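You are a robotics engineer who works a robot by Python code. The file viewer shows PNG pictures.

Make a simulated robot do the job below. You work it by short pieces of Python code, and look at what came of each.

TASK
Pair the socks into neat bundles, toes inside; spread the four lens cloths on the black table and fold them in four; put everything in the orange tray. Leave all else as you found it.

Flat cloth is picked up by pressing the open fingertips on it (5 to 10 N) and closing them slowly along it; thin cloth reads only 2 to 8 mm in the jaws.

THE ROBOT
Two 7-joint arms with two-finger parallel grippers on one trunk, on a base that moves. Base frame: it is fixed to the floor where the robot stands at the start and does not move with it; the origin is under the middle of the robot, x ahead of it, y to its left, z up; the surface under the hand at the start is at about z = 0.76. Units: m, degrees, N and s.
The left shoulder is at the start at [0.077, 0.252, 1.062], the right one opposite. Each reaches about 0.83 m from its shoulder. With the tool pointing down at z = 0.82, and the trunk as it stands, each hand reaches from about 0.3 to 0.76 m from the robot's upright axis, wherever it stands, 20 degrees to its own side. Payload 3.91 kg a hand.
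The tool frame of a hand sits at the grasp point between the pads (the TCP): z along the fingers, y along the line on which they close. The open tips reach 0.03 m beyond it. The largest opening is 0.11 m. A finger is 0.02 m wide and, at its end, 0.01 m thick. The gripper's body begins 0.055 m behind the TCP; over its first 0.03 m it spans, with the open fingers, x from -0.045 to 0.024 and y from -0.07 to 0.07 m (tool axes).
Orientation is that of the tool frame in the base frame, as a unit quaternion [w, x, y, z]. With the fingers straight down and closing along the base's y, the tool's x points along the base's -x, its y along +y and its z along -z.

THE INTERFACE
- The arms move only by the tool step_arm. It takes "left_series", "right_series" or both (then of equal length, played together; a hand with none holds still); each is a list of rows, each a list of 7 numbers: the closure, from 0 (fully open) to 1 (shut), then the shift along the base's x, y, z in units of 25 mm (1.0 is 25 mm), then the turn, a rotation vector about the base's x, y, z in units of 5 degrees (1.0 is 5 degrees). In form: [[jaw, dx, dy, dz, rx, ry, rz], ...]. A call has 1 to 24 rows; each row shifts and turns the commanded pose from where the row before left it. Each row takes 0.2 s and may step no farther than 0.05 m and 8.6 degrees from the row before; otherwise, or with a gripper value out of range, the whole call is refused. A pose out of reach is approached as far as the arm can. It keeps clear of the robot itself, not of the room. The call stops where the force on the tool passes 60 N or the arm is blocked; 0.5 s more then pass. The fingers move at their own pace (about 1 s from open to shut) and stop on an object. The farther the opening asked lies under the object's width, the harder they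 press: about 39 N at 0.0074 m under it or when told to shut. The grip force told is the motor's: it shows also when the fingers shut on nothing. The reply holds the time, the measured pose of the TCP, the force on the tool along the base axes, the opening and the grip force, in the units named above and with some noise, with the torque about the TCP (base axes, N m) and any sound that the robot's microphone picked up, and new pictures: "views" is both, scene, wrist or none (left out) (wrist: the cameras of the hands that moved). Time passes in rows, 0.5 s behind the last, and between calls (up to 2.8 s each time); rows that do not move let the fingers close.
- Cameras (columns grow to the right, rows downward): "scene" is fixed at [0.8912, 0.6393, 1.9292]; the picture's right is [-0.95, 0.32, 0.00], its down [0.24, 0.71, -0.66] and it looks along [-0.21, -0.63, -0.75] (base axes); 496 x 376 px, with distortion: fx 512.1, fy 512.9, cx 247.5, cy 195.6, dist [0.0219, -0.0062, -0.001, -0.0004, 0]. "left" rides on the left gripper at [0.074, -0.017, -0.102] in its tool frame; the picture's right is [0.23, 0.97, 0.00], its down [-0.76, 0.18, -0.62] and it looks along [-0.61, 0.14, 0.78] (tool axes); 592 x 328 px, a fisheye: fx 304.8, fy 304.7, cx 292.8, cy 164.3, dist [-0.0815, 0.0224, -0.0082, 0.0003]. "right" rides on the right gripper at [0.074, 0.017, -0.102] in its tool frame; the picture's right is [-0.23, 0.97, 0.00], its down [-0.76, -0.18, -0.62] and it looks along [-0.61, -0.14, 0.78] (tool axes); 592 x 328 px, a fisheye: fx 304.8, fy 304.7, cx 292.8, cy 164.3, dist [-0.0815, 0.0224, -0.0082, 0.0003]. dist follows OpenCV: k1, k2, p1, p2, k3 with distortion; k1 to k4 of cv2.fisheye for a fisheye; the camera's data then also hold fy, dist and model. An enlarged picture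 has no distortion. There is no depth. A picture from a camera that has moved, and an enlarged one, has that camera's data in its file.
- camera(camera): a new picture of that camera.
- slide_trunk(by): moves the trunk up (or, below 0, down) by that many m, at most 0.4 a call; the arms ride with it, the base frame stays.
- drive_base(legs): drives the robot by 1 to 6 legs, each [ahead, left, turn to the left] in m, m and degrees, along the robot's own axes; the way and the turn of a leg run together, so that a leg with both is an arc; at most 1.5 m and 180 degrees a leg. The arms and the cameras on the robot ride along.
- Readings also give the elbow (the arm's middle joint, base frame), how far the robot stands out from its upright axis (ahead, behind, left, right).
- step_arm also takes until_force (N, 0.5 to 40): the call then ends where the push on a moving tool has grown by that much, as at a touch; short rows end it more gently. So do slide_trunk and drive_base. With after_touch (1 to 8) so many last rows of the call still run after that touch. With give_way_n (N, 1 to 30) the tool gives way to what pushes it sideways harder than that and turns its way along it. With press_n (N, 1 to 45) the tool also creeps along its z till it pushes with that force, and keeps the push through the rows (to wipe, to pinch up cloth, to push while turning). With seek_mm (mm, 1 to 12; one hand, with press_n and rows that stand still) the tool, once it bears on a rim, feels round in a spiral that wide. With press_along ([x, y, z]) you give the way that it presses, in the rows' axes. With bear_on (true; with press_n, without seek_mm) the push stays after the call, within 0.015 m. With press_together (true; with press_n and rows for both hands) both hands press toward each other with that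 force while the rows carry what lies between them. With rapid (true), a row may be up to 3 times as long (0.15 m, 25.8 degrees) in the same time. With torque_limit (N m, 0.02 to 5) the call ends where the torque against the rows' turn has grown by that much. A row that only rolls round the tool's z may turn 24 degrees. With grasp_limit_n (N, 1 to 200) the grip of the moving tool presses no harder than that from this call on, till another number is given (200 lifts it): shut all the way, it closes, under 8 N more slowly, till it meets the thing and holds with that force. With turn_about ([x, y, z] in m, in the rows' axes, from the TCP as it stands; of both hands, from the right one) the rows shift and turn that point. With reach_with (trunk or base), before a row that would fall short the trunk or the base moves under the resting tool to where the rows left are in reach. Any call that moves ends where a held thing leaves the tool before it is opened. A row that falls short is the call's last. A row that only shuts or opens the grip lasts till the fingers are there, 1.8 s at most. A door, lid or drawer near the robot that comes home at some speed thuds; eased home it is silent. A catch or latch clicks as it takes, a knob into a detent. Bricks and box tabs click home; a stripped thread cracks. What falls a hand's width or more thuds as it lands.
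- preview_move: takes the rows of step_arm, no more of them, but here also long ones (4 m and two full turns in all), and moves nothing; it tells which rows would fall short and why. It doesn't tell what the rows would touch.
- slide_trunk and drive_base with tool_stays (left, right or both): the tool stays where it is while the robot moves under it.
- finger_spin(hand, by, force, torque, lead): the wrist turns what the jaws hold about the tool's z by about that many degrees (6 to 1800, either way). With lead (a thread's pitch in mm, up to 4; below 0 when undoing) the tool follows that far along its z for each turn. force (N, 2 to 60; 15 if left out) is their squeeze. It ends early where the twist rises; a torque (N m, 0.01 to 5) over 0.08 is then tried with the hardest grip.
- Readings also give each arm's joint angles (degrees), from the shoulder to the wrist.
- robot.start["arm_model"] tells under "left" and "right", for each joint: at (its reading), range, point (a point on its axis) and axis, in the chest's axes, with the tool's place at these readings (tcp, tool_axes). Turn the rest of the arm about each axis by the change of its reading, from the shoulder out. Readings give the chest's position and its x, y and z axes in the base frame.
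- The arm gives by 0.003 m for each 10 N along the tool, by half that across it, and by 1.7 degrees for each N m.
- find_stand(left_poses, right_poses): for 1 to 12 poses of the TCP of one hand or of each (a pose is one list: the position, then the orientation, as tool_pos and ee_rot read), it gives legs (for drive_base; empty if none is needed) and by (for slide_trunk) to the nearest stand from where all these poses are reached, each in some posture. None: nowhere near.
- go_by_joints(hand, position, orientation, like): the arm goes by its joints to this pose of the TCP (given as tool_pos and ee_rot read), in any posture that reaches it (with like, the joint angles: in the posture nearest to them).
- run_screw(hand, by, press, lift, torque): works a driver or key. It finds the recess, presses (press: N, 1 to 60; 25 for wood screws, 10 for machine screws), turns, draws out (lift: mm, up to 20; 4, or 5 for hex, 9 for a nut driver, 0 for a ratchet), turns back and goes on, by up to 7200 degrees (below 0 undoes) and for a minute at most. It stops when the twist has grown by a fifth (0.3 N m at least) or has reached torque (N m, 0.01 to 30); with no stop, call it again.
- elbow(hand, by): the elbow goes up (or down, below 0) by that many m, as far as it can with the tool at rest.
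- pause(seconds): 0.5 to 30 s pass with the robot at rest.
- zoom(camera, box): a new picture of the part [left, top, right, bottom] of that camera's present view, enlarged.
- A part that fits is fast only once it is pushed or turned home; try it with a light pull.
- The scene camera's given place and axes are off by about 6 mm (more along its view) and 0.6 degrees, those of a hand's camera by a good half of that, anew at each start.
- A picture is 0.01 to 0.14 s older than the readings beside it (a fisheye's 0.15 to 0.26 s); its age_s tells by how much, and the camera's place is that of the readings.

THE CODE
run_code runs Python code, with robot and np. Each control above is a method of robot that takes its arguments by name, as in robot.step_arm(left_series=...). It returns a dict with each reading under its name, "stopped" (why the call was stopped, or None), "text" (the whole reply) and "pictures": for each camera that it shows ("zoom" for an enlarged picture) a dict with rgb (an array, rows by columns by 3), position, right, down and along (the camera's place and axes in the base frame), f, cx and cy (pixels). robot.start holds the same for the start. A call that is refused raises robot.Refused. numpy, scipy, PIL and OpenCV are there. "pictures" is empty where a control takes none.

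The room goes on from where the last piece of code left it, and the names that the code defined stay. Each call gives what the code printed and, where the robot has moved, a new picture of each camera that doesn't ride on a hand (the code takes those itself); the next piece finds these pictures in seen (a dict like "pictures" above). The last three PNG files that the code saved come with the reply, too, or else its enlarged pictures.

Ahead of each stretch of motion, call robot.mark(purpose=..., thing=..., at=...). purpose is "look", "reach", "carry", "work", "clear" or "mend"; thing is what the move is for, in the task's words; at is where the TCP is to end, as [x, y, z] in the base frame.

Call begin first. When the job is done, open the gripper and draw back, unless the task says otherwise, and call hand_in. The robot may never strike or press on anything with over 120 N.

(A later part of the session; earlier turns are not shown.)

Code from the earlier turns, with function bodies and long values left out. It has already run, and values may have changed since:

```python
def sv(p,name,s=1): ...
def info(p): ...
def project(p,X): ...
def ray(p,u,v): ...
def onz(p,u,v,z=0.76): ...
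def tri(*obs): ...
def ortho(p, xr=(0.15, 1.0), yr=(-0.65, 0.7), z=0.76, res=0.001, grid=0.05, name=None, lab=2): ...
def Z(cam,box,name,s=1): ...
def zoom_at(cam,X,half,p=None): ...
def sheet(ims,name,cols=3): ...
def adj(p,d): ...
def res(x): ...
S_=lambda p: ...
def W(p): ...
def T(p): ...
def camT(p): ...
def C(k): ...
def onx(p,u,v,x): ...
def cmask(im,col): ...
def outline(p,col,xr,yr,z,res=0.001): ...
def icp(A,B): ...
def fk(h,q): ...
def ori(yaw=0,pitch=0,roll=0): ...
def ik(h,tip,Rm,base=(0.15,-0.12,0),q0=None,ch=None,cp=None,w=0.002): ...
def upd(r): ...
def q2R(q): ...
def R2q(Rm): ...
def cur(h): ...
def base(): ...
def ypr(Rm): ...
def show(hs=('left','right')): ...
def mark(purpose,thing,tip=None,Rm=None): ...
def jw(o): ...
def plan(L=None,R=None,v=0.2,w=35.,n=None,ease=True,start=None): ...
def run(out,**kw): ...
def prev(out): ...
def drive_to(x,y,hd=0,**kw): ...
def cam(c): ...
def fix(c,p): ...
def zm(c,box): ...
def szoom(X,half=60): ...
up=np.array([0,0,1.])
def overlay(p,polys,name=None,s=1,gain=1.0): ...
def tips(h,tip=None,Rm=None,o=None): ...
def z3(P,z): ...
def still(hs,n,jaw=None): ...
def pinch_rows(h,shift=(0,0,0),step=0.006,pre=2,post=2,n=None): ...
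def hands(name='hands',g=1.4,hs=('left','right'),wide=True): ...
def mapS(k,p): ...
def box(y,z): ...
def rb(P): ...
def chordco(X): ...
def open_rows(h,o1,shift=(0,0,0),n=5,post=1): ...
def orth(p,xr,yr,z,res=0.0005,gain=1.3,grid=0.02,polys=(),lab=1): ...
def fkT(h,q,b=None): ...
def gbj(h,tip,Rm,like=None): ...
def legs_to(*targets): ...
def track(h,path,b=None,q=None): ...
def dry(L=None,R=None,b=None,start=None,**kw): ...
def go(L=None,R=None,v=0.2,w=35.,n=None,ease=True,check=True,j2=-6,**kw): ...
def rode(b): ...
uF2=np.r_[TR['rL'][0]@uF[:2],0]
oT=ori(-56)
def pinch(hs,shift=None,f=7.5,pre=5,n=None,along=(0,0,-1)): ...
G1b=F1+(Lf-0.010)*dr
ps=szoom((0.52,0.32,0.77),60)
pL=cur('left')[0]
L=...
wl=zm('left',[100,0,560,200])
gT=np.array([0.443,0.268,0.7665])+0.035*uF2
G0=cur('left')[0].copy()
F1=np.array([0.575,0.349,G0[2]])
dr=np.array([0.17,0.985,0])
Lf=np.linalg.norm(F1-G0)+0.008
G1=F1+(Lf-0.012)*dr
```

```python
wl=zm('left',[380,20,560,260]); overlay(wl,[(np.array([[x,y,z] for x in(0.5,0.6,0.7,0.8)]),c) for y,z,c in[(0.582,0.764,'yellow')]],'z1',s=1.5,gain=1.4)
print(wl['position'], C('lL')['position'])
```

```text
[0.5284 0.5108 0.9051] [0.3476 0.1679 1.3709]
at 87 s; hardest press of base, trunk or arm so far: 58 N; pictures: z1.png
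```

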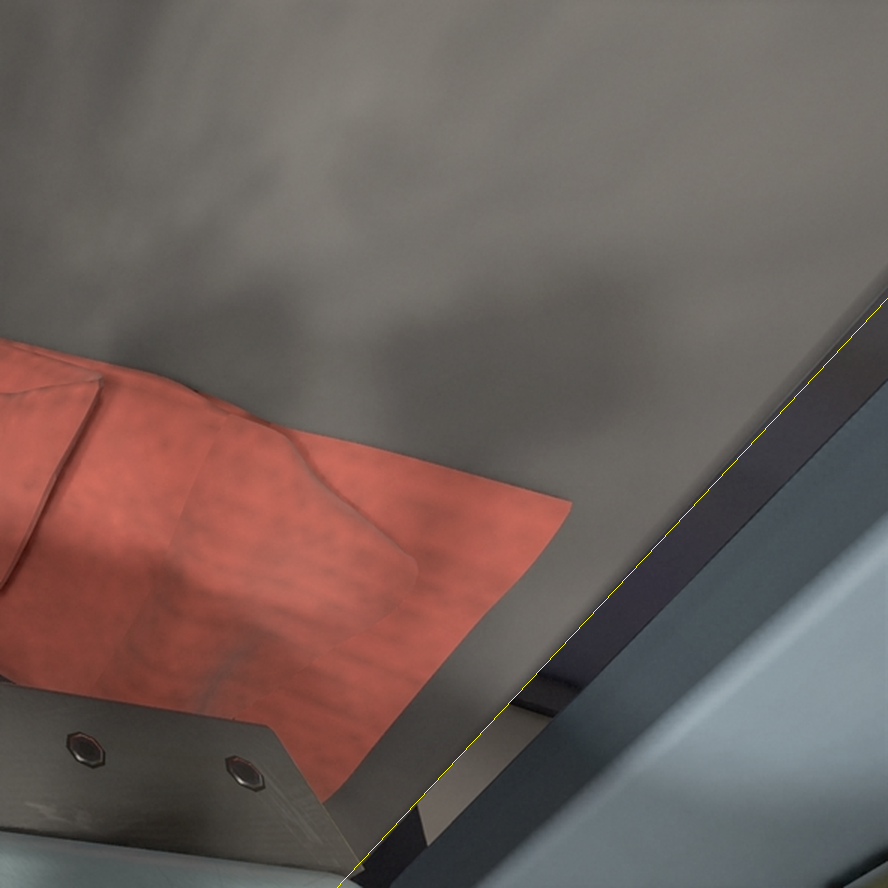

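```python
def yz(o1,p1,o2,p2):
    A=np.array([p1[1:]-o1[1:],-(p2[1:]-o2[1:])]).T; t=np.linalg.solve(A,o2[1:]-o1[1:]); return o1[1:]+t[0]*(p1[1:]-o1[1:])
o2=C('lL')['position']
print('top',yz(wl['position'],onz(wl,740/1.5,650/1.5,0.76),o2,np.array([0,0.600,0.769])))
print('bot',yz(wl['position'],onz(wl,690/1.5,577/1.5,0.76),o2,np.array([0,0.586,0.769])))
print(onz(wl,570/1.5,503/1.5,0.767),onz(wl,327/1.5,803/1.5,0.767),onz(wl,417/1.5,575/1.5,0.772),onz(wl,300/1.5,650/1.5,0.772))
```

```text
top [0.5694 0.8117]
bot [0.5827 0.7737]
[0.5663 0.5687 0.767 ] [0.6429 0.5687 0.767 ] [0.5829 0.5559 0.772 ] [0.6049 0.5472 0.772 ]
at 87 s; hardest press of base, trunk or arm so far: 58 N; pictures: none, as the robot has not moved
```

```python
wl0=wl
pL=cur('left')[0]; gC=np.array([0.605,0.542,0.768])
mark('reach','red socks',gC,ori(0))
go(L=[(pL+dr*0.003,None,0.022),(pL+dr*0.022+up*0.008,),(pL+dr*0.035+up*0.045,ori(-6,0,-18),0.03),(gC+up*0.062,ori(0,0,0),0.04)],v=0.15); show(['left'])
wl=zm('left',[100,0,470,240])
sheet([orth(wl,(0.52,0.68),(0.3,0.66),0.769,polys=[(t,'red') for t in tips('left')],gain=1.3,res=0.0004),overlay(wl,[(t,'white') for t in tips('left',gC)],gain=1.3)],'ov',2); print(wl['position'])
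```

```text
t 89.9 stopped None base [0.104 0.275 0.164]
  left tip [0.605  0.5415 0.8295] ypr [ 0.  -0.1 -0.2] F [-0.  -0.2  0.2] open 0.0402 grip 0.1 q [137, 52, -110, 108, -84, 79, -126] elb [0.4  0.77 1.1 ]
  > left joints allow a turn about the tool's z of: [40.0, -300.0]
  > hardest press of base, trunk or arm so far: 58 N
  > stops so far: 1
[0.5312 0.5254 0.9612]
at 90 s; hardest press of base, trunk or arm so far: 58 N; pictures: scene, ov.png
```

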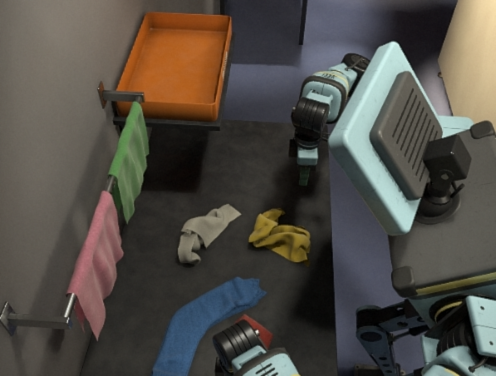

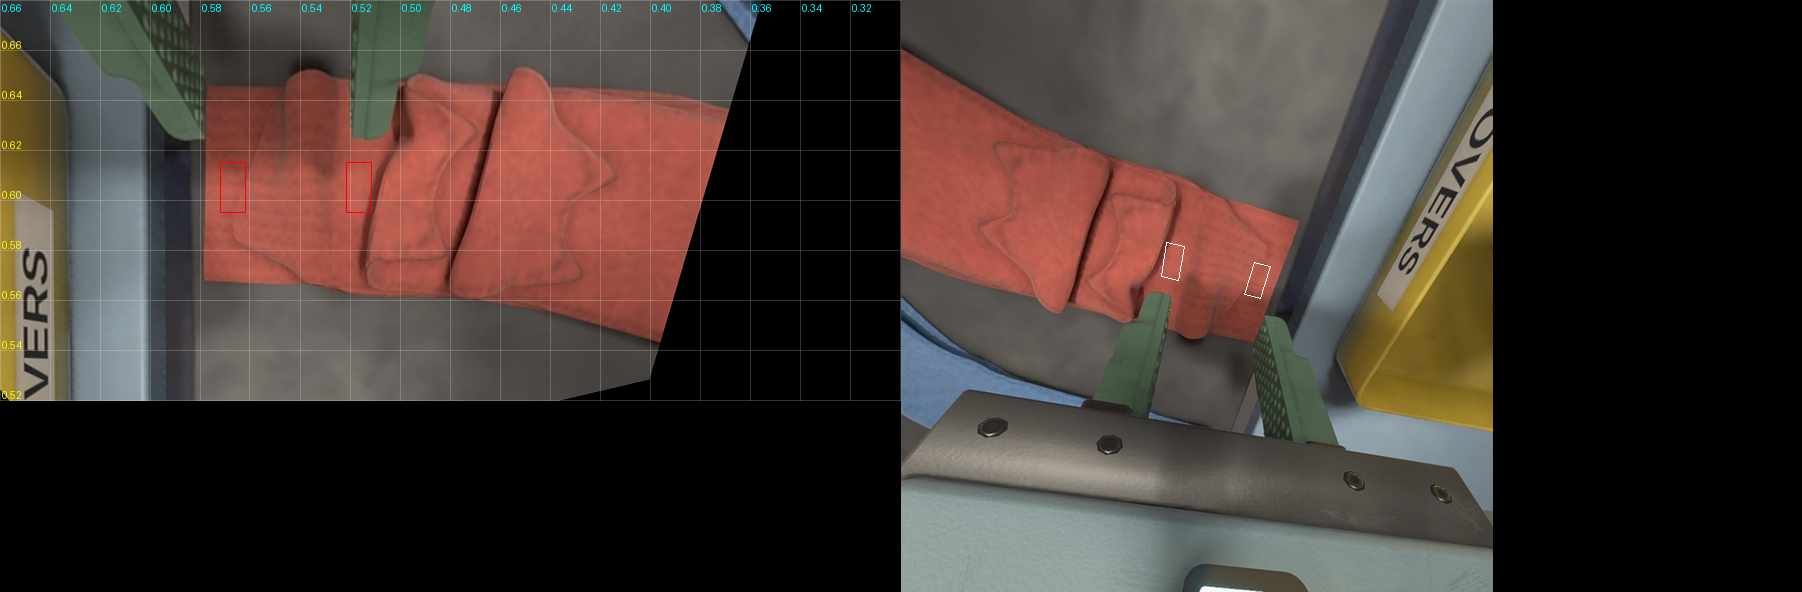

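```python
gC=np.array([0.605,0.552,0.7675])
go(L=[(gC+up*0.003,None,0.037)],v=0.1)
mark('work','red socks',(0.595,0.39,0.80),ori(-8,0,30))
pinch(['left'],{'left':(0,-0.005,0)},f=8.5); show(['left']); hands('h0',hs=('left',),wide=False)
G0=cur('left')[0].copy()
go(L=[(G0+[0,-0.012,0.035],),(G0+[-0.001,-0.05,0.075],ori(-3,0,12))],v=0.1); show(['left'])
hands(hs=('left',)); sv(zm('right',[420,0,560,110]),'z1',1.5)
```

```text
t 94.8 stopped None base [0.104 0.275 0.164]
  left tip [0.6057 0.5482 0.7694] ypr [ 0.   0.2 -0.1] F [-0.1  1.5  8.5] open 0.0046 grip 39.5 q [131, 51, -113, 106, -90, 72, -126] elb [0.41 0.77 1.08]
  > left joints allow a turn about the tool's z of: [40.0, -290.0]
  > hardest press of base, trunk or arm so far: 58 N
  > stops so far: 1
t 96.7 stopped None base [0.104 0.275 0.164]
  left tip [0.6043 0.4973 0.8406] ypr [-2.8 -0.5 11.7] F [-0.4 -0.7  0.1] open 0.0043 grip 39.4 q [138, 38, -111, 107, -86, 87, -117] elb [0.45 0.71 1.13]
  > left joints allow a turn about the tool's z of: [50.0, -290.0]
  > hardest press of base, trunk or arm so far: 58 N
  > stops so far: 1
at 97 s; hardest press of base, trunk or arm so far: 58 N; pictures: scene, h0.png, hands.png, z1.png
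```

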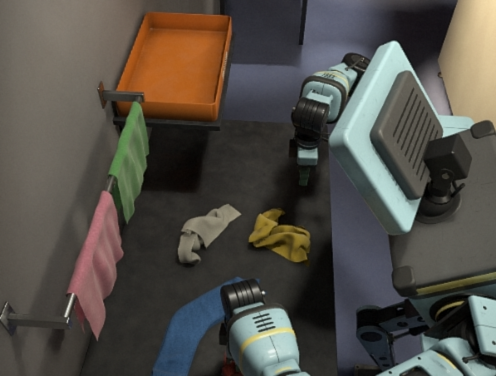

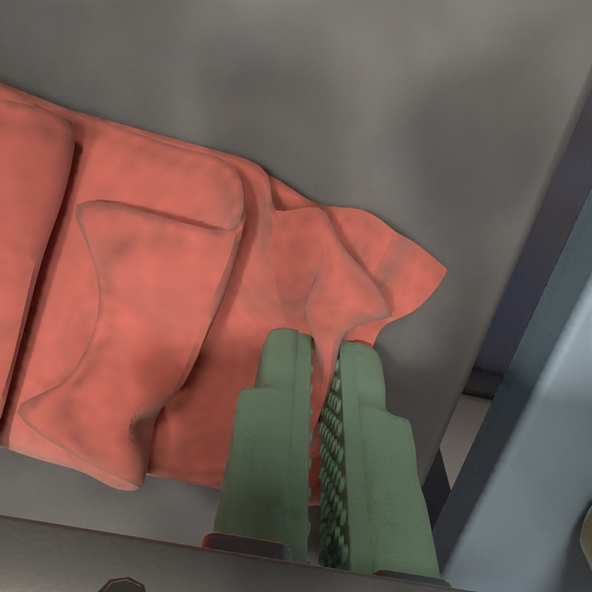

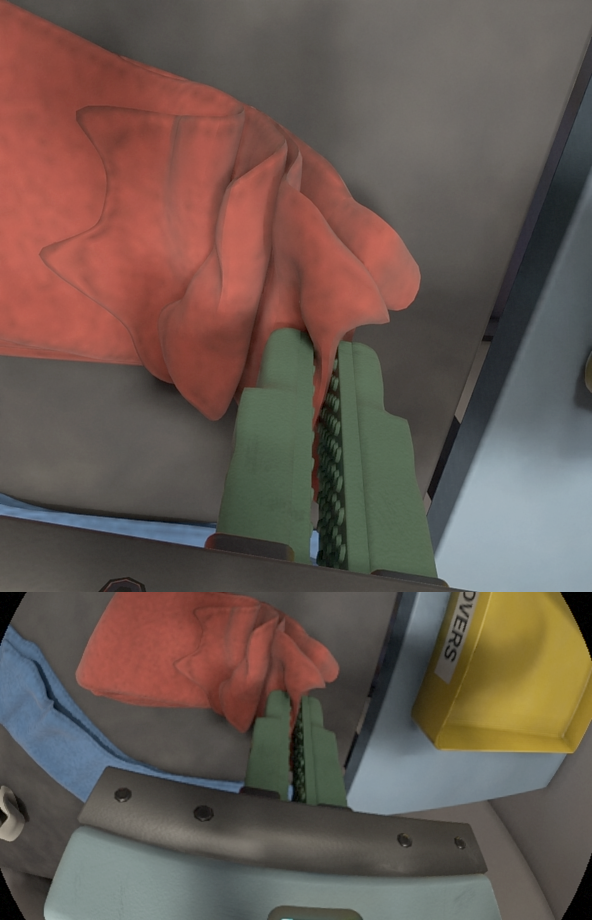

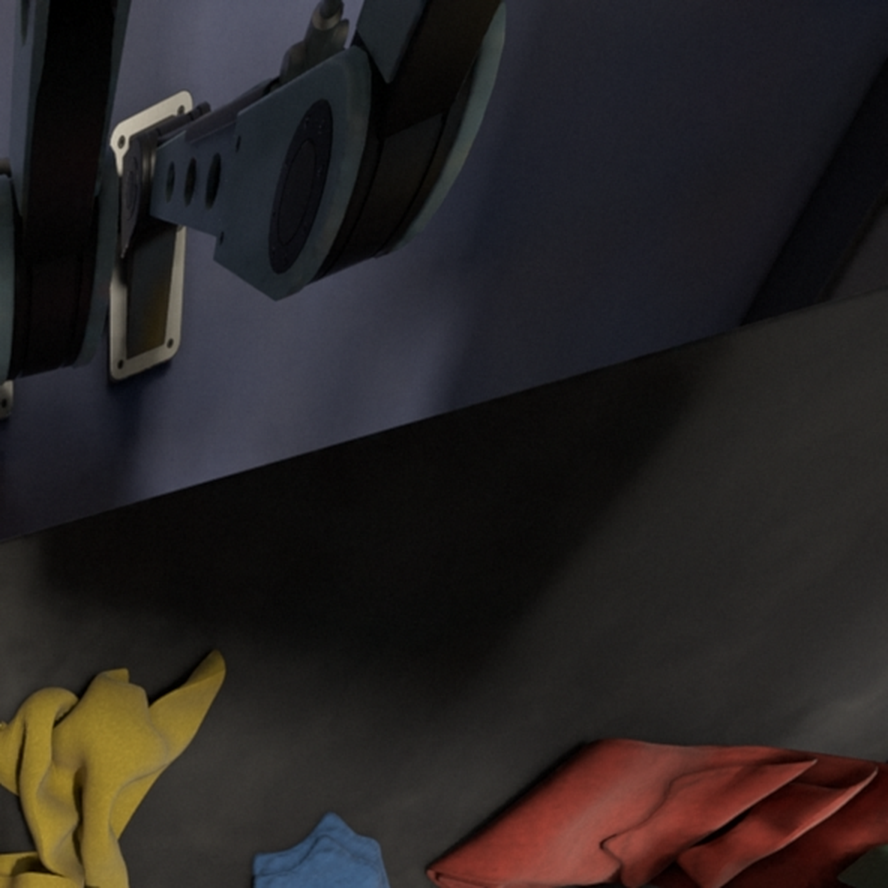

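```python
go(L=[((0.600,0.445,0.838),ori(-6,0,24)),((0.593,0.398,0.799),ori(-10,0,35))],v=0.09); show(['left'])
hands(hs=('left',)); sv(szoom((0.59,0.40,0.78),50),'z1',1.6)
```

```text
t 98.7 stopped None base [0.104 0.275 0.164]
  left tip [0.5938 0.3978 0.7988] ypr [-10.1   0.2  35.5] F [-0.  -1.2  1.3] open 0.0041 grip 38.7 q [134, 7, -118, 96, -90, 97, -105] elb [0.51 0.54 1.11]
  > left joints allow a turn about the tool's z of: [60.0, -280.0]
  > hardest press of base, trunk or arm so far: 58 N
  > stops so far: 1
at 99 s; hardest press of base, trunk or arm so far: 58 N; pictures: scene, hands.png, z1.png
```

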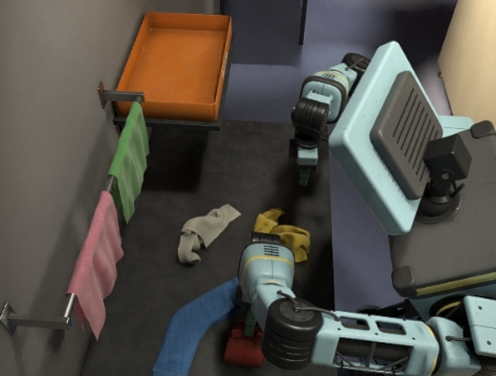

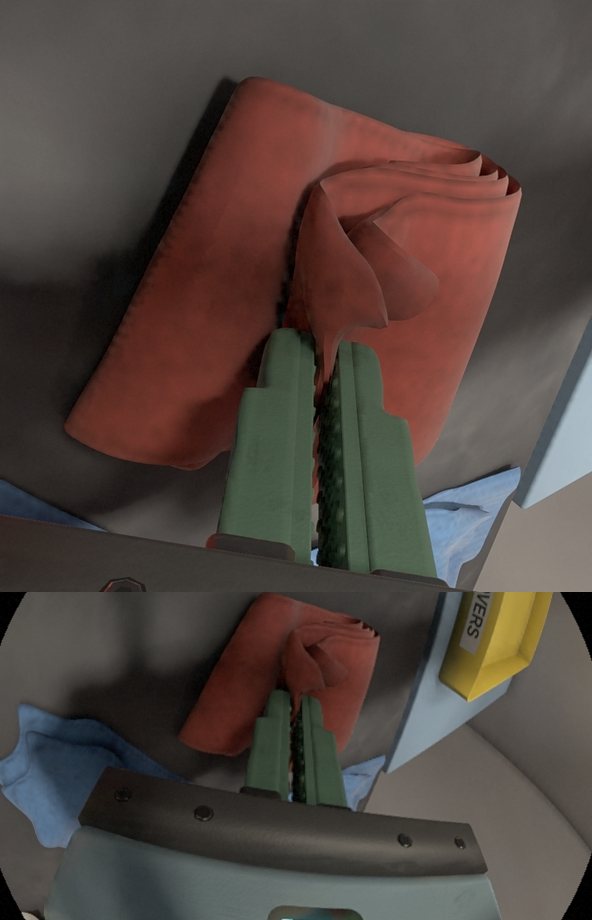

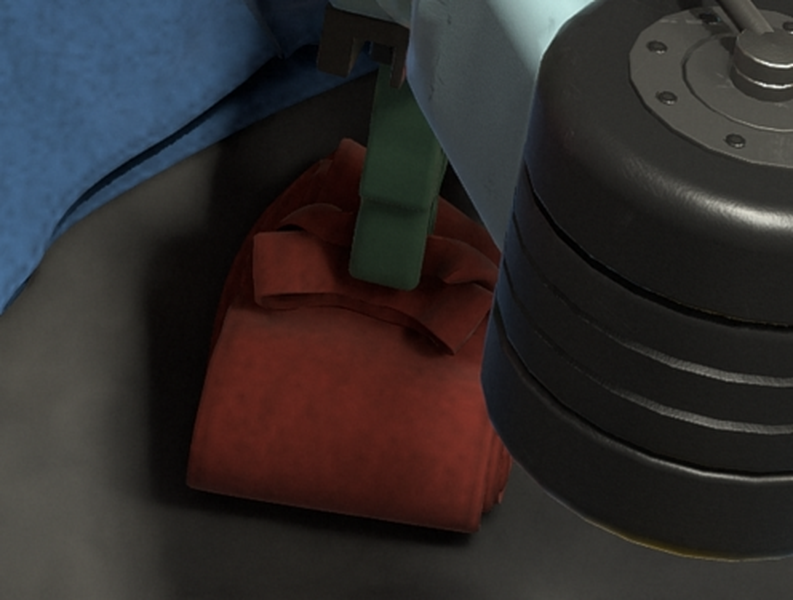

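```python
go(L=[((0.592,0.391,0.792),ori(-10,0,28)),((0.591,0.386,0.790),ori(-10,0,16),0.016),((0.586,0.357,0.786),ori(-10,0,0)),((0.583,0.338,0.788),),((0.583,0.33,0.84),ori(-18,0,0),0.04)],v=0.07); show(['left'])
wl=zm('left',[100,0,470,240])
sheet([orth(wl,(0.50,0.70),(0.28,0.52),0.78,polys=[(t,'red') for t in tips('left')],gain=1.3,res=0.0004),overlay(wl,[],gain=1.3)],'ov',2); sv(szoom((0.59,0.40,0.78),50),'z1',1.6)
```

```text
t 101.9 stopped None base [0.104 0.275 0.164]
  left tip [0.5819 0.3301 0.8395] ypr [-18.3   0.   -0.1] F [0.1 0.1 0.1] open 0.0397 grip 0.0 q [132, 22, -102, 103, -83, 80, -119] elb [0.5  0.62 1.11]
  > left joints allow a turn about the tool's z of: [50.0, -310.0]
  > hardest press of base, trunk or arm so far: 58 N
  > stops so far: 1
at 103 s; hardest press of base, trunk or arm so far: 58 N; pictures: scene, ov.png, z1.png
```

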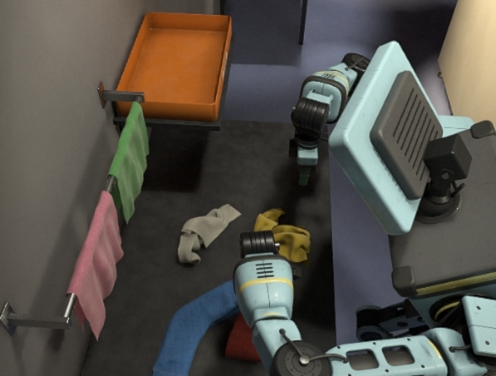

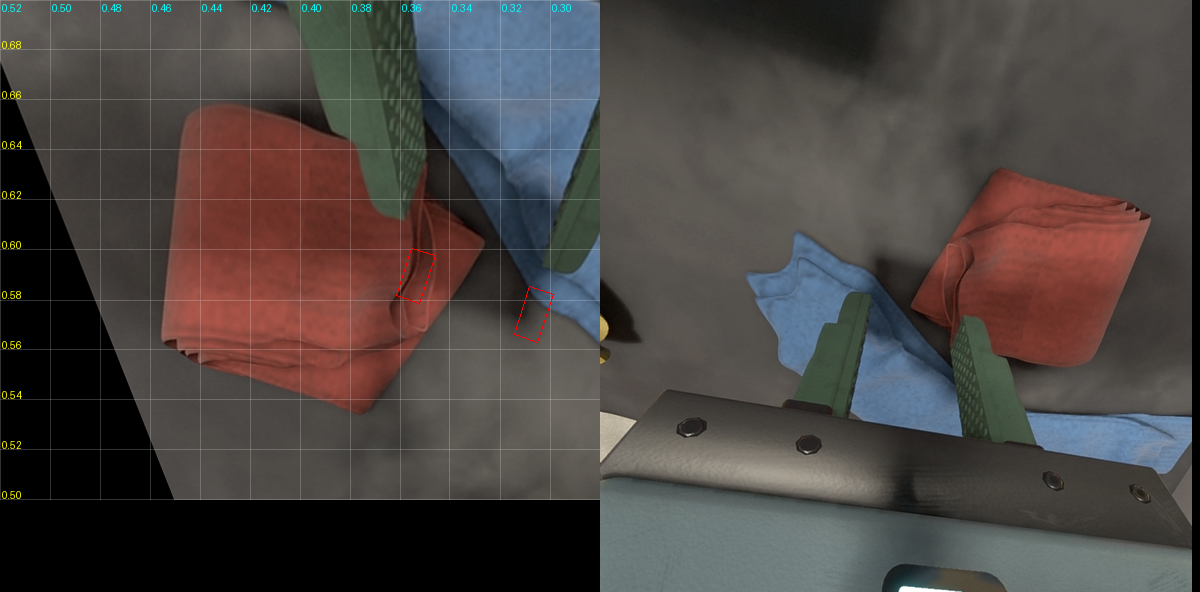

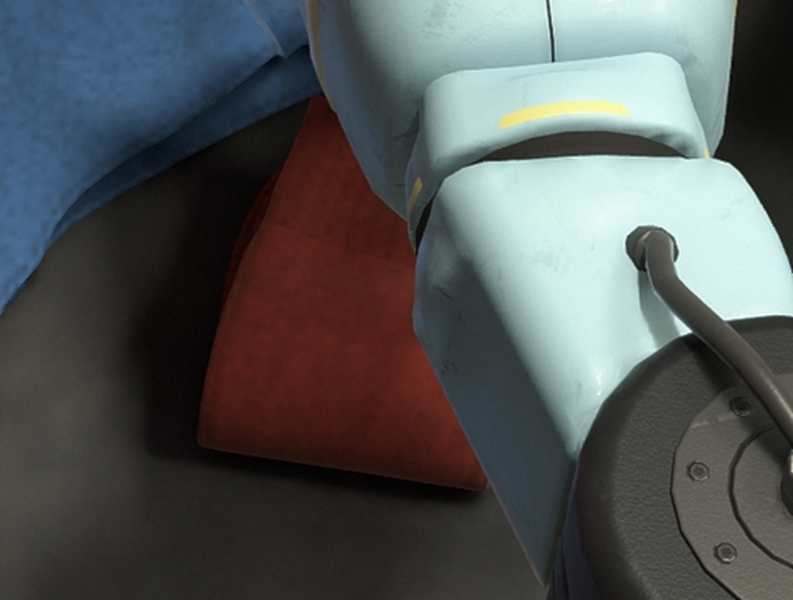

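```python
I1=orth(zm('left',[60,0,420,220]),(0.53,0.72),(0.2,0.40),0.769,gain=1.3,res=0.0004)
uB=np.array([0.836,0.549,0]); oT=ori(-56.7)
gT=np.array([0.579,0.249,0.768])+0.030*uB
mark('reach','blue socks',gT,oT)
go(L=[(gT+up*0.035,oT,0.046)],v=0.15); show(['left'])
wl=zm('left',[100,0,560,200])
sheet([I1,orth(wl,(0.53,0.85),(0.2,0.58),0.769,polys=[(t,'red') for t in tips('left')],gain=1.3,res=0.0004)],'ov',2)
```

```text
t 104.7 stopped None base [0.104 0.275 0.164]
  left tip [0.6039 0.2655 0.8036] ypr [-56.6  -0.2  -0.1] F [0.  0.  0.1] open 0.0456 grip 0.0 q [127, 10, -102, 89, -85, 79, -159] elb [0.51 0.55 1.08]
  > left joints allow a turn about the tool's z of: [10.0, -350.0]
  > hardest press of base, trunk or arm so far: 58 N
  > stops so far: 1
at 105 s; hardest press of base, trunk or arm so far: 58 N; pictures: scene, ov.png
```

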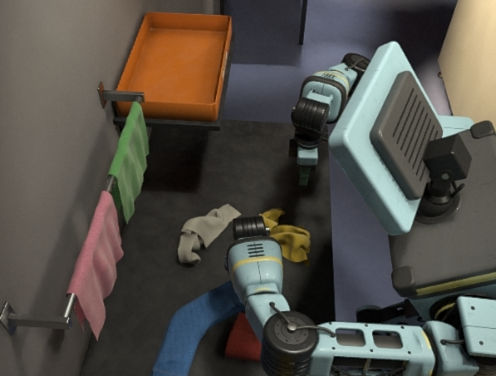

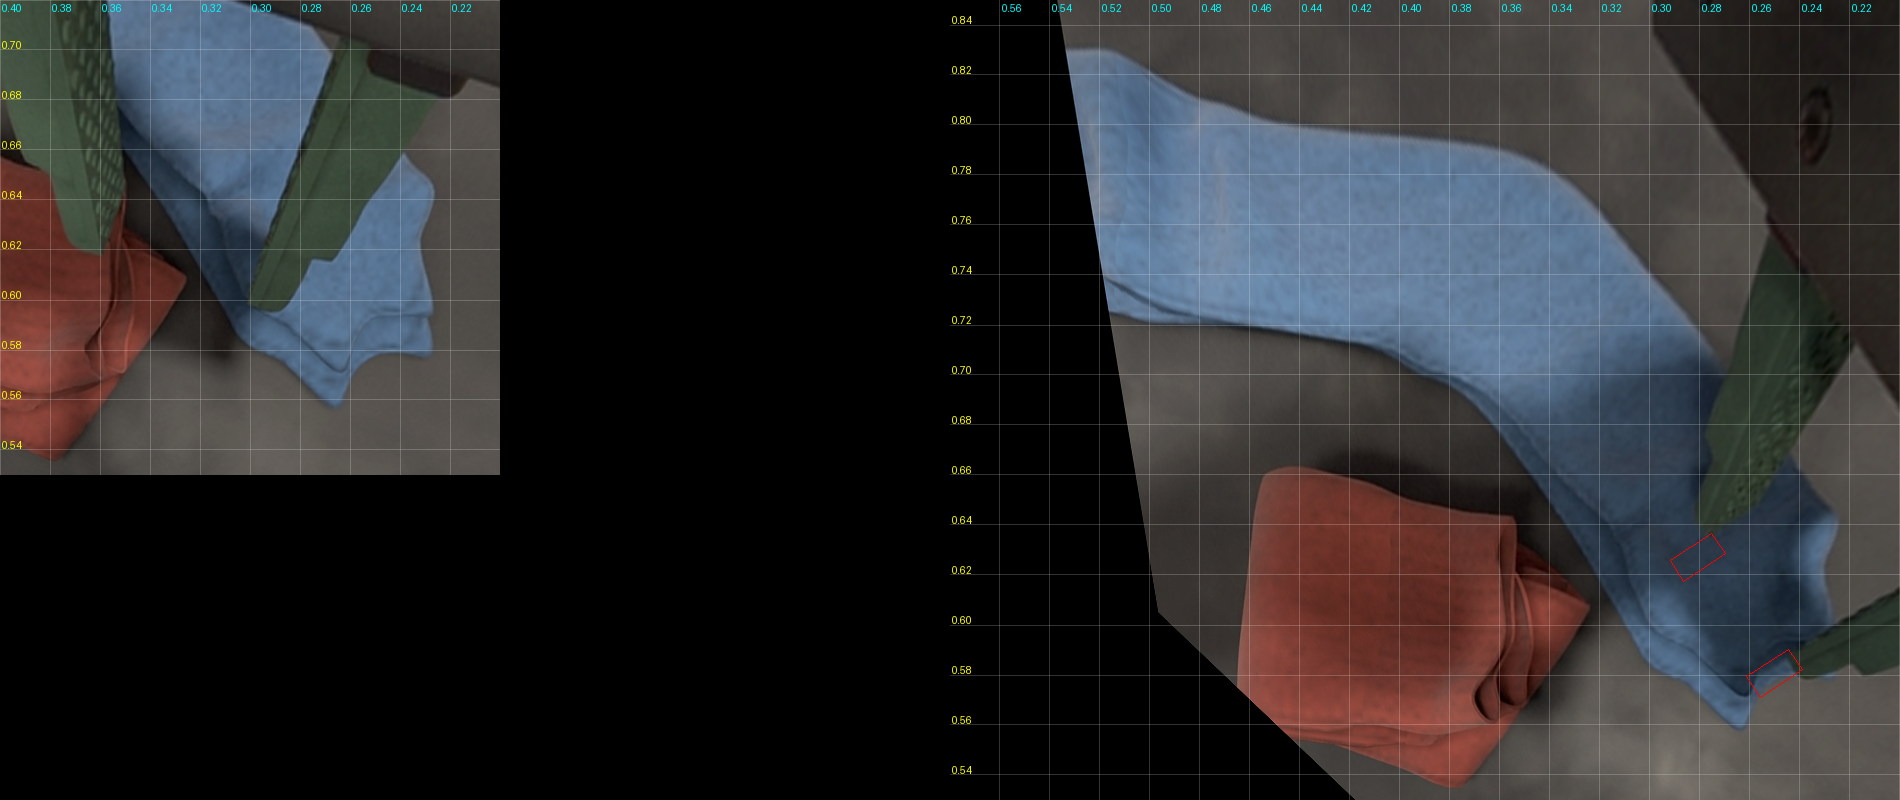

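```python
go(L=[(gT+up*0.003,)],v=0.07)
mark('work','blue socks',(0.745,0.435,0.79),ori(-15,12,-30))
pinch(['left'],{'left':0.008*uB},f=8.5); show(['left'])
G0=cur('left')[0].copy(); F1=G0+0.116*uB; print(G0,F1)
go(L=[(G0+(F1-G0)*0.3+up*0.045,ori(-50,3,0)),(G0+(F1-G0)*0.8+up*0.085,ori(-34,10,-8))],v=0.12); show(['left'])
hands(hs=('left',)); sv(szoom((0.68,0.34,0.8),60),'z1',1.6); sv(zm('right',[360,60,560,200]),'z2',1.3)
```

```text
t 109.3 stopped None base [0.104 0.275 0.164]
  left tip [0.6116 0.2698 0.7681] ypr [-56.5   0.2   0.1] F [ 0.3 -1.   8.2] open 0.0051 grip 37.1 q [124, 10, -104, 87, -88, 76, -160] elb [0.51 0.55 1.06]
  > left joints allow a turn about the tool's z of: [10.0, -330.0]
  > hardest press of base, trunk or arm so far: 58 N
  > stops so far: 1
[0.6116 0.2698 0.7681] [0.7086 0.3335 0.7681]
t 111.3 stopped None base [0.104 0.275 0.164]
  left tip [0.6884 0.3212 0.8496] ypr [-34.1   9.7  -8.2] F [0.3 0.5 0.3] open 0.0051 grip 36.1 q [127, 21, -95, 83, -82, 74, -155] elb [0.5  0.62 1.08]
  > left joints allow a turn about the tool's z of: [10.0, -350.0]
  > hardest press of base, trunk or arm so far: 58 N
  > stops so far: 1
at 111 s; hardest press of base, trunk or arm so far: 58 N; pictures: scene, hands.png, z1.png, z2.png
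```

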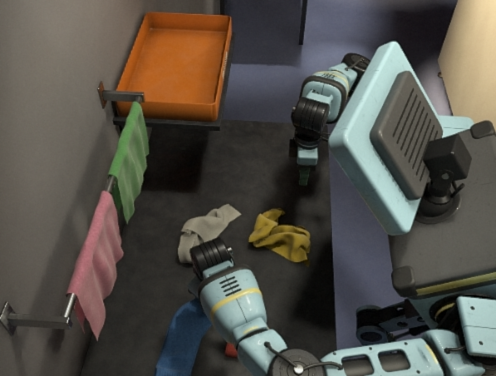

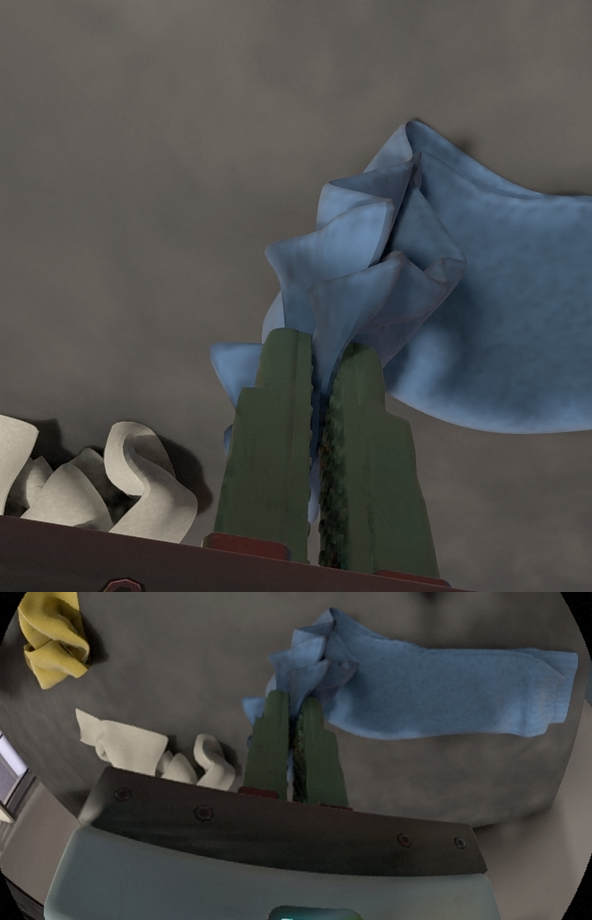

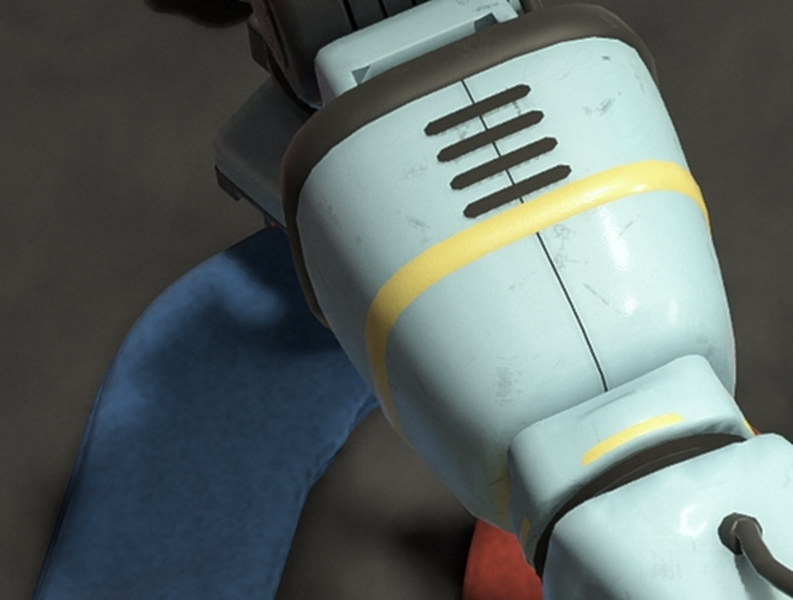

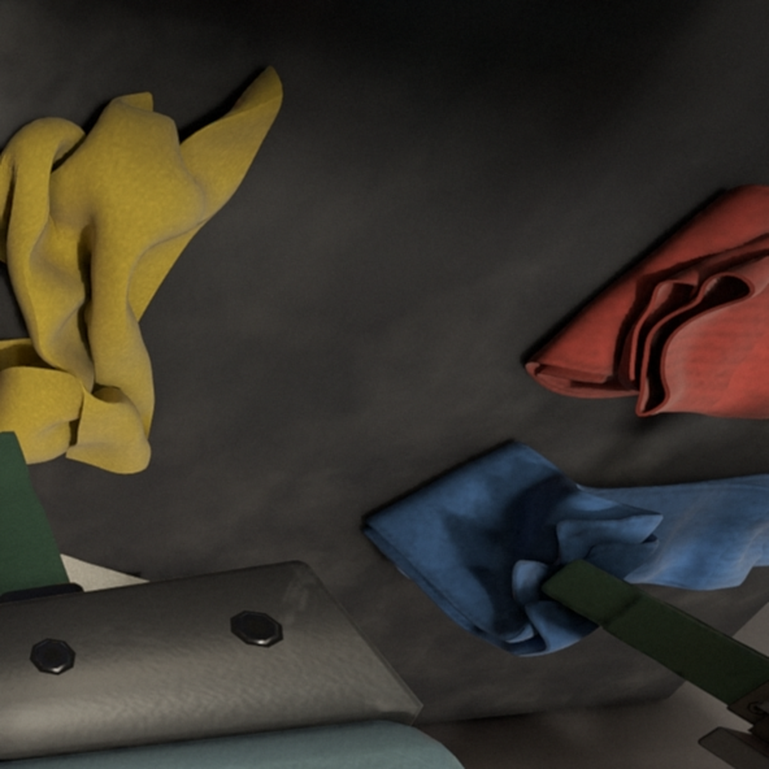

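```python
dr=np.array([0.33,0.944,0]); G1=np.array([0.749,0.437,0.785])
L=[((0.728,0.385,0.838),ori(-20,15,-18)),(G1,ori(-14,16,-26))]
dry(L=L); go(L=L,v=0.11); show(['left'])
wl=zm('left',[100,0,470,240])
sheet([orth(wl,(0.64,0.85),(0.28,0.59),0.772,polys=[(t,'red') for t in tips('left')],gain=1.3,res=0.0004),overlay(wl,[],gain=1.3)],'ov',2); sv(szoom((0.74,0.38,0.78),50),'z1',1.6)
```

```text
left rows 7 err 0.0002 min [113, 21, -96, 74, -83, 60, -167] max [126, 37, -89, 83, -75, 74, -154] end [113, 37, -89, 74, -75, 60, -167] elb [0.46 0.7  1.02] wr [0.72 0.54 0.98]
t 113.5 stopped None base [0.104 0.275 0.164]
  left tip [0.7489 0.4366 0.7843] ypr [-13.9  16.2 -26.1] F [1.  0.8 1.5] open 0.0051 grip 36.0 q [113, 37, -89, 75, -75, 60, -167] elb [0.46 0.7  1.01]
  > left joints allow a turn about the tool's z of: [0.0, -360.0]
  > hardest press of base, trunk or arm so far: 58 N
  > stops so far: 1
at 114 s; hardest press of base, trunk or arm so far: 58 N; pictures: scene, ov.png, z1.png
```

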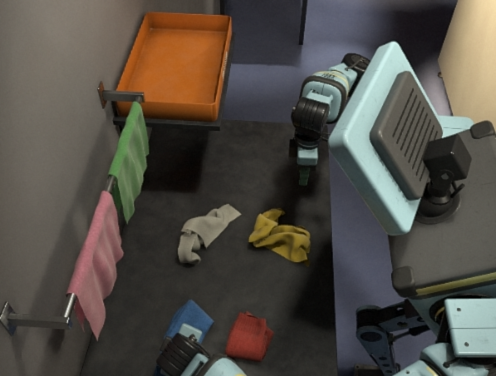

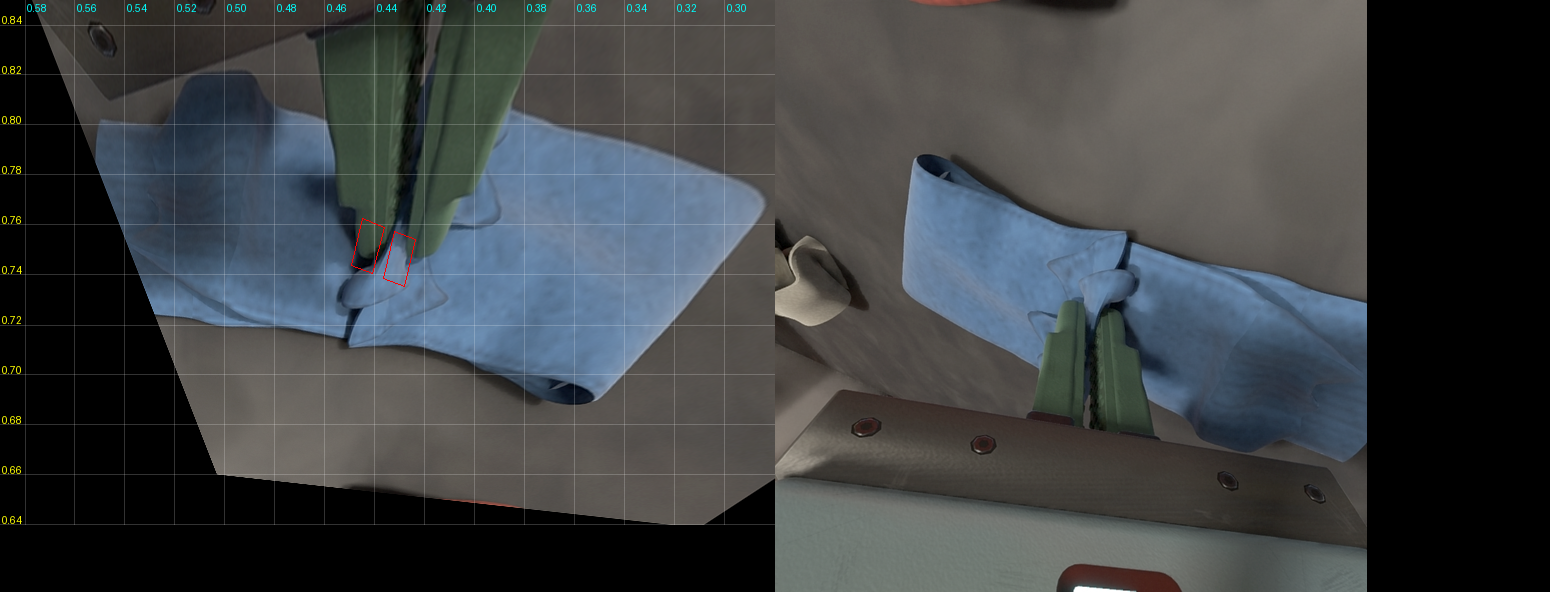

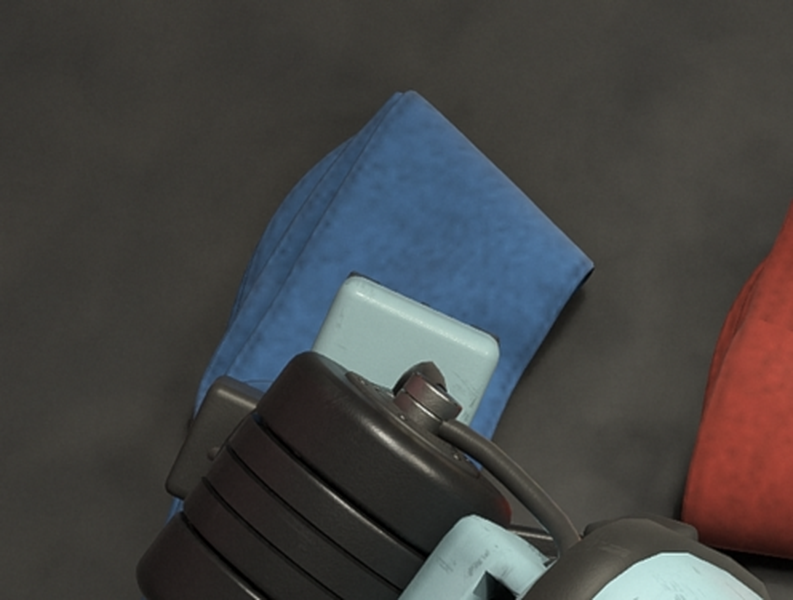

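```python
gC=np.array([0.762,0.525,0.7705]); oC=ori(0,14,0)
L=[((0.754,0.456,0.785),ori(-11,17,-22))]
go(L=L,v=0.06)
mark('reach','blue socks',gC,oC)
L=[((0.755,0.459,0.788),None,0.022),((0.756,0.475,0.82),ori(-6,16,-12)),(gC+up*0.045,oC,0.037)]
dry(L=L); go(L=L,v=0.12); show(['left'])
wl=zm('left',[100,0,470,240])
sheet([orth(wl,(0.64,0.85),(0.28,0.59),0.769,polys=[(t,'red') for t in tips('left')],gain=1.3,res=0.0004),overlay(wl,[(t,'white') for t in tips('left',gC)],gain=1.3)],'ov',2)
```

```text
left rows 7 err 0.0002 min [114, 37, -102, 77, -95, 59, -162] max [126, 39, -91, 82, -80, 71, -136] end [126, 37, -102, 80, -95, 71, -136] elb [0.46 0.71 1.07] wr [0.71 0.53 1.03]
t 116.8 stopped None base [0.104 0.275 0.164]
  left tip [0.7617 0.5256 0.8154] ypr [ 0.3 14.4  0. ] F [ 0.4 -0.2  1.3] open 0.037 grip 0.0 q [126, 37, -102, 80, -96, 71, -135] elb [0.46 0.71 1.07]
  > left joints allow a turn about the tool's z of: [30.0, -310.0]
  > hardest press of base, trunk or arm so far: 58 N
  > stops so far: 1
at 117 s; hardest press of base, trunk or arm so far: 58 N; pictures: scene, ov.png
```

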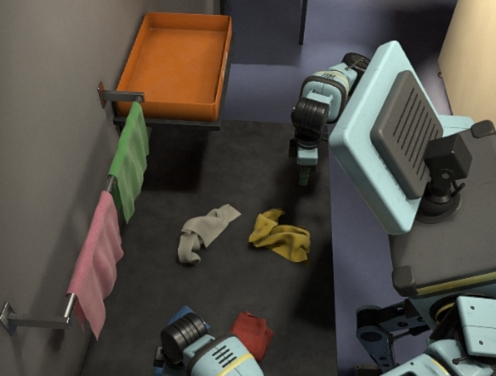

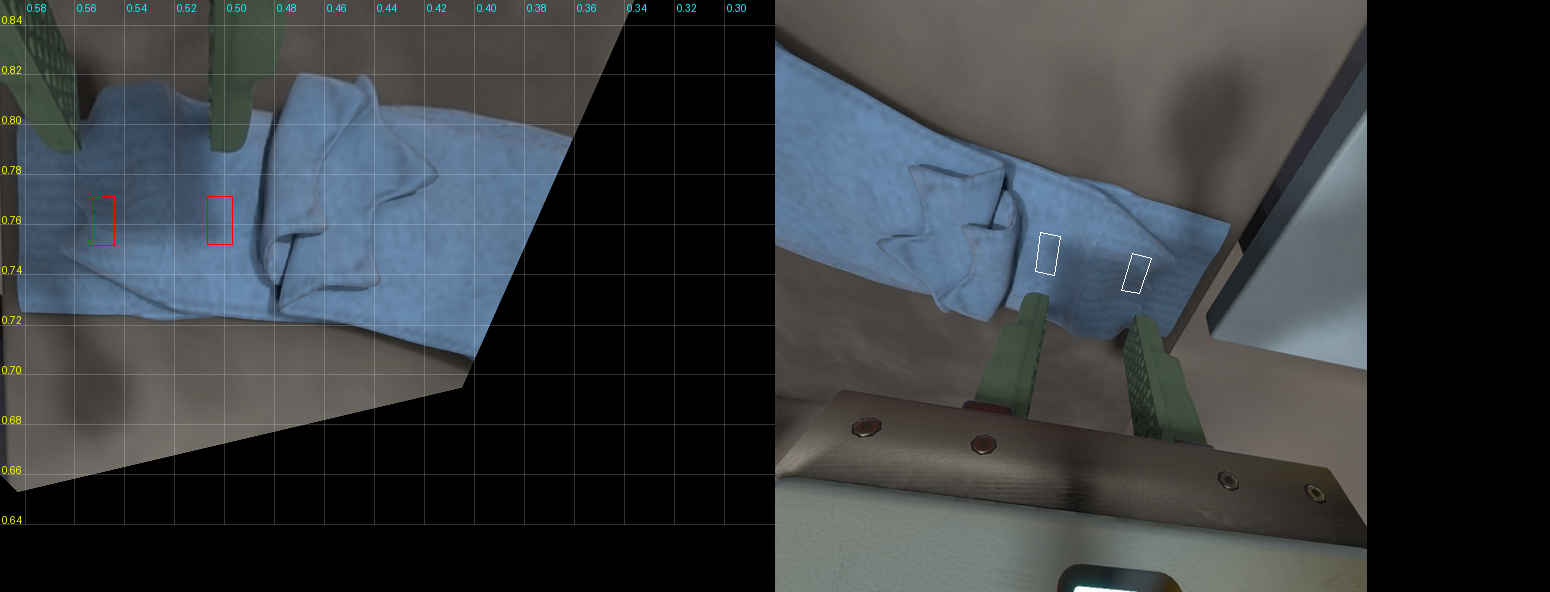

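```python
gC=np.array([0.761,0.5505,0.7705])
go(L=[(gC+up*0.02,None,0.04),(gC+up*0.003,)],v=0.09)
mark('work','blue socks',(0.75,0.39,0.795),ori(-10,15,25))
pinch(['left'],{'left':(0,-0.006,0)},f=9.5); show(['left'])
G0=cur('left')[0].copy()
L=[(G0+[0,-0.012,0.035],),(G0+[-0.001,-0.05,0.073],ori(-3,15,10))]
go(L=L,v=0.1); show(['left']); hands(hs=('left',))
dry(L=[((0.756,0.445,0.838),ori(-6,16,19)),((0.750,0.395,0.799),ori(-10,16,26))]);
```

```text
t 121.2 stopped None base [0.104 0.275 0.164]
  left tip [0.7617 0.5434 0.772 ] ypr [ 0.2 14.5 -0.3] F [-0.1 -0.5 10.1] open 0.0046 grip 27.9 q [122, 39, -102, 79, -98, 66, -137] elb [0.46 0.71 1.05]
  > left joints allow a turn about the tool's z of: [30.0, -310.0]
  > hardest press of base, trunk or arm so far: 58 N
  > stops so far: 1
t 123.1 stopped None base [0.104 0.275 0.164]
  left tip [0.7601 0.4944 0.8404] ypr [-3.1 14.8 10.4] F [ 0.5 -0.2  1.7] open 0.0043 grip 27.7 q [129, 30, -103, 81, -101, 79, -130] elb [0.48 0.67 1.09]
  > left joints allow a turn about the tool's z of: [40.0, -310.0]
  > hardest press of base, trunk or arm so far: 58 N
  > stops so far: 1
left rows 5 err 0.0 min [126, 9, -110, 73, -108, 79, -129] max [130, 30, -103, 81, -101, 86, -119] end [126, 9, -110, 73, -108, 86, -119] elb [0.51 0.55 1.07] wr [0.68 0.31 0.99]
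at 123 s; hardest press of base, trunk or arm so far: 58 N; pictures: scene, hands.png
```

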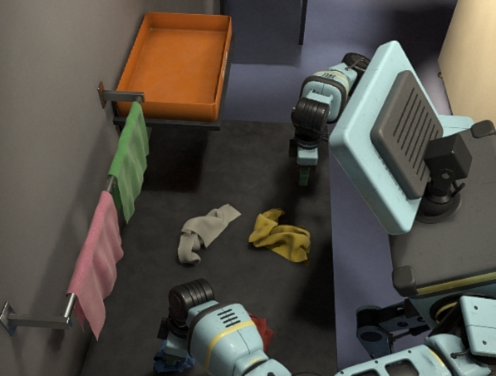

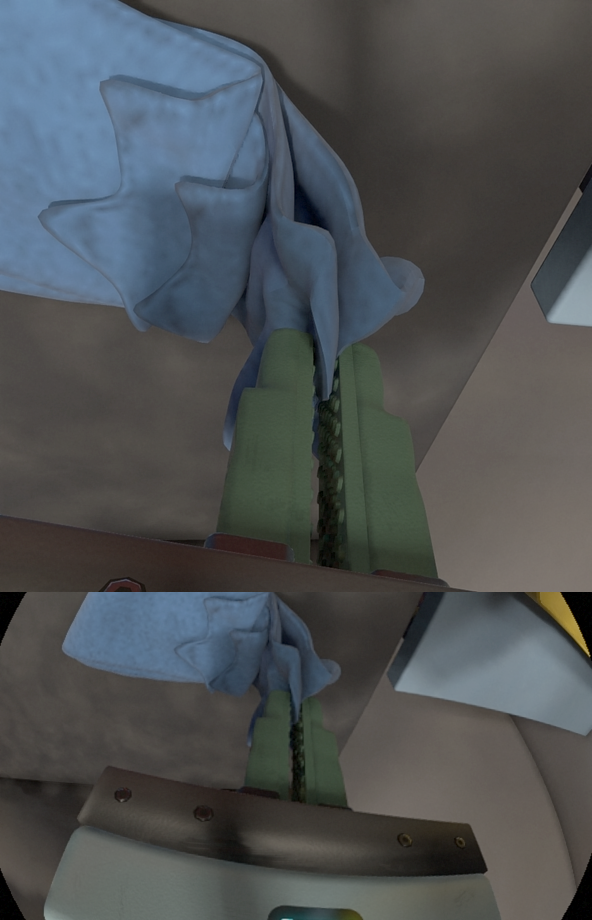

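```python
go(L=[((0.756,0.445,0.838),ori(-6,16,19)),((0.750,0.395,0.799),ori(-10,16,28))],v=0.09); show(['left'])
wl=zm('left',[100,0,470,240])
sheet([orth(wl,(0.64,0.85),(0.26,0.52),0.778,polys=[(t,'red') for t in tips('left')],gain=1.3,res=0.0004),overlay(wl,[],gain=1.3)],'ov',2); sv(szoom((0.74,0.38,0.78),50),'z1',1.6)
```

```text
t 125.3 stopped None base [0.104 0.275 0.164]
  left tip [0.7504 0.3947 0.7987] ypr [-9.7 15.8 28. ] F [ 0.6 -0.9  2.2] open 0.0043 grip 27.0 q [126, 8, -110, 72, -109, 88, -120] elb [0.51 0.55 1.07]
  > left joints allow a turn about the tool's z of: [50.0, -310.0]
  > hardest press of base, trunk or arm so far: 58 N
  > stops so far: 1
at 125 s; hardest press of base, trunk or arm so far: 58 N; pictures: scene, ov.png, z1.png
```

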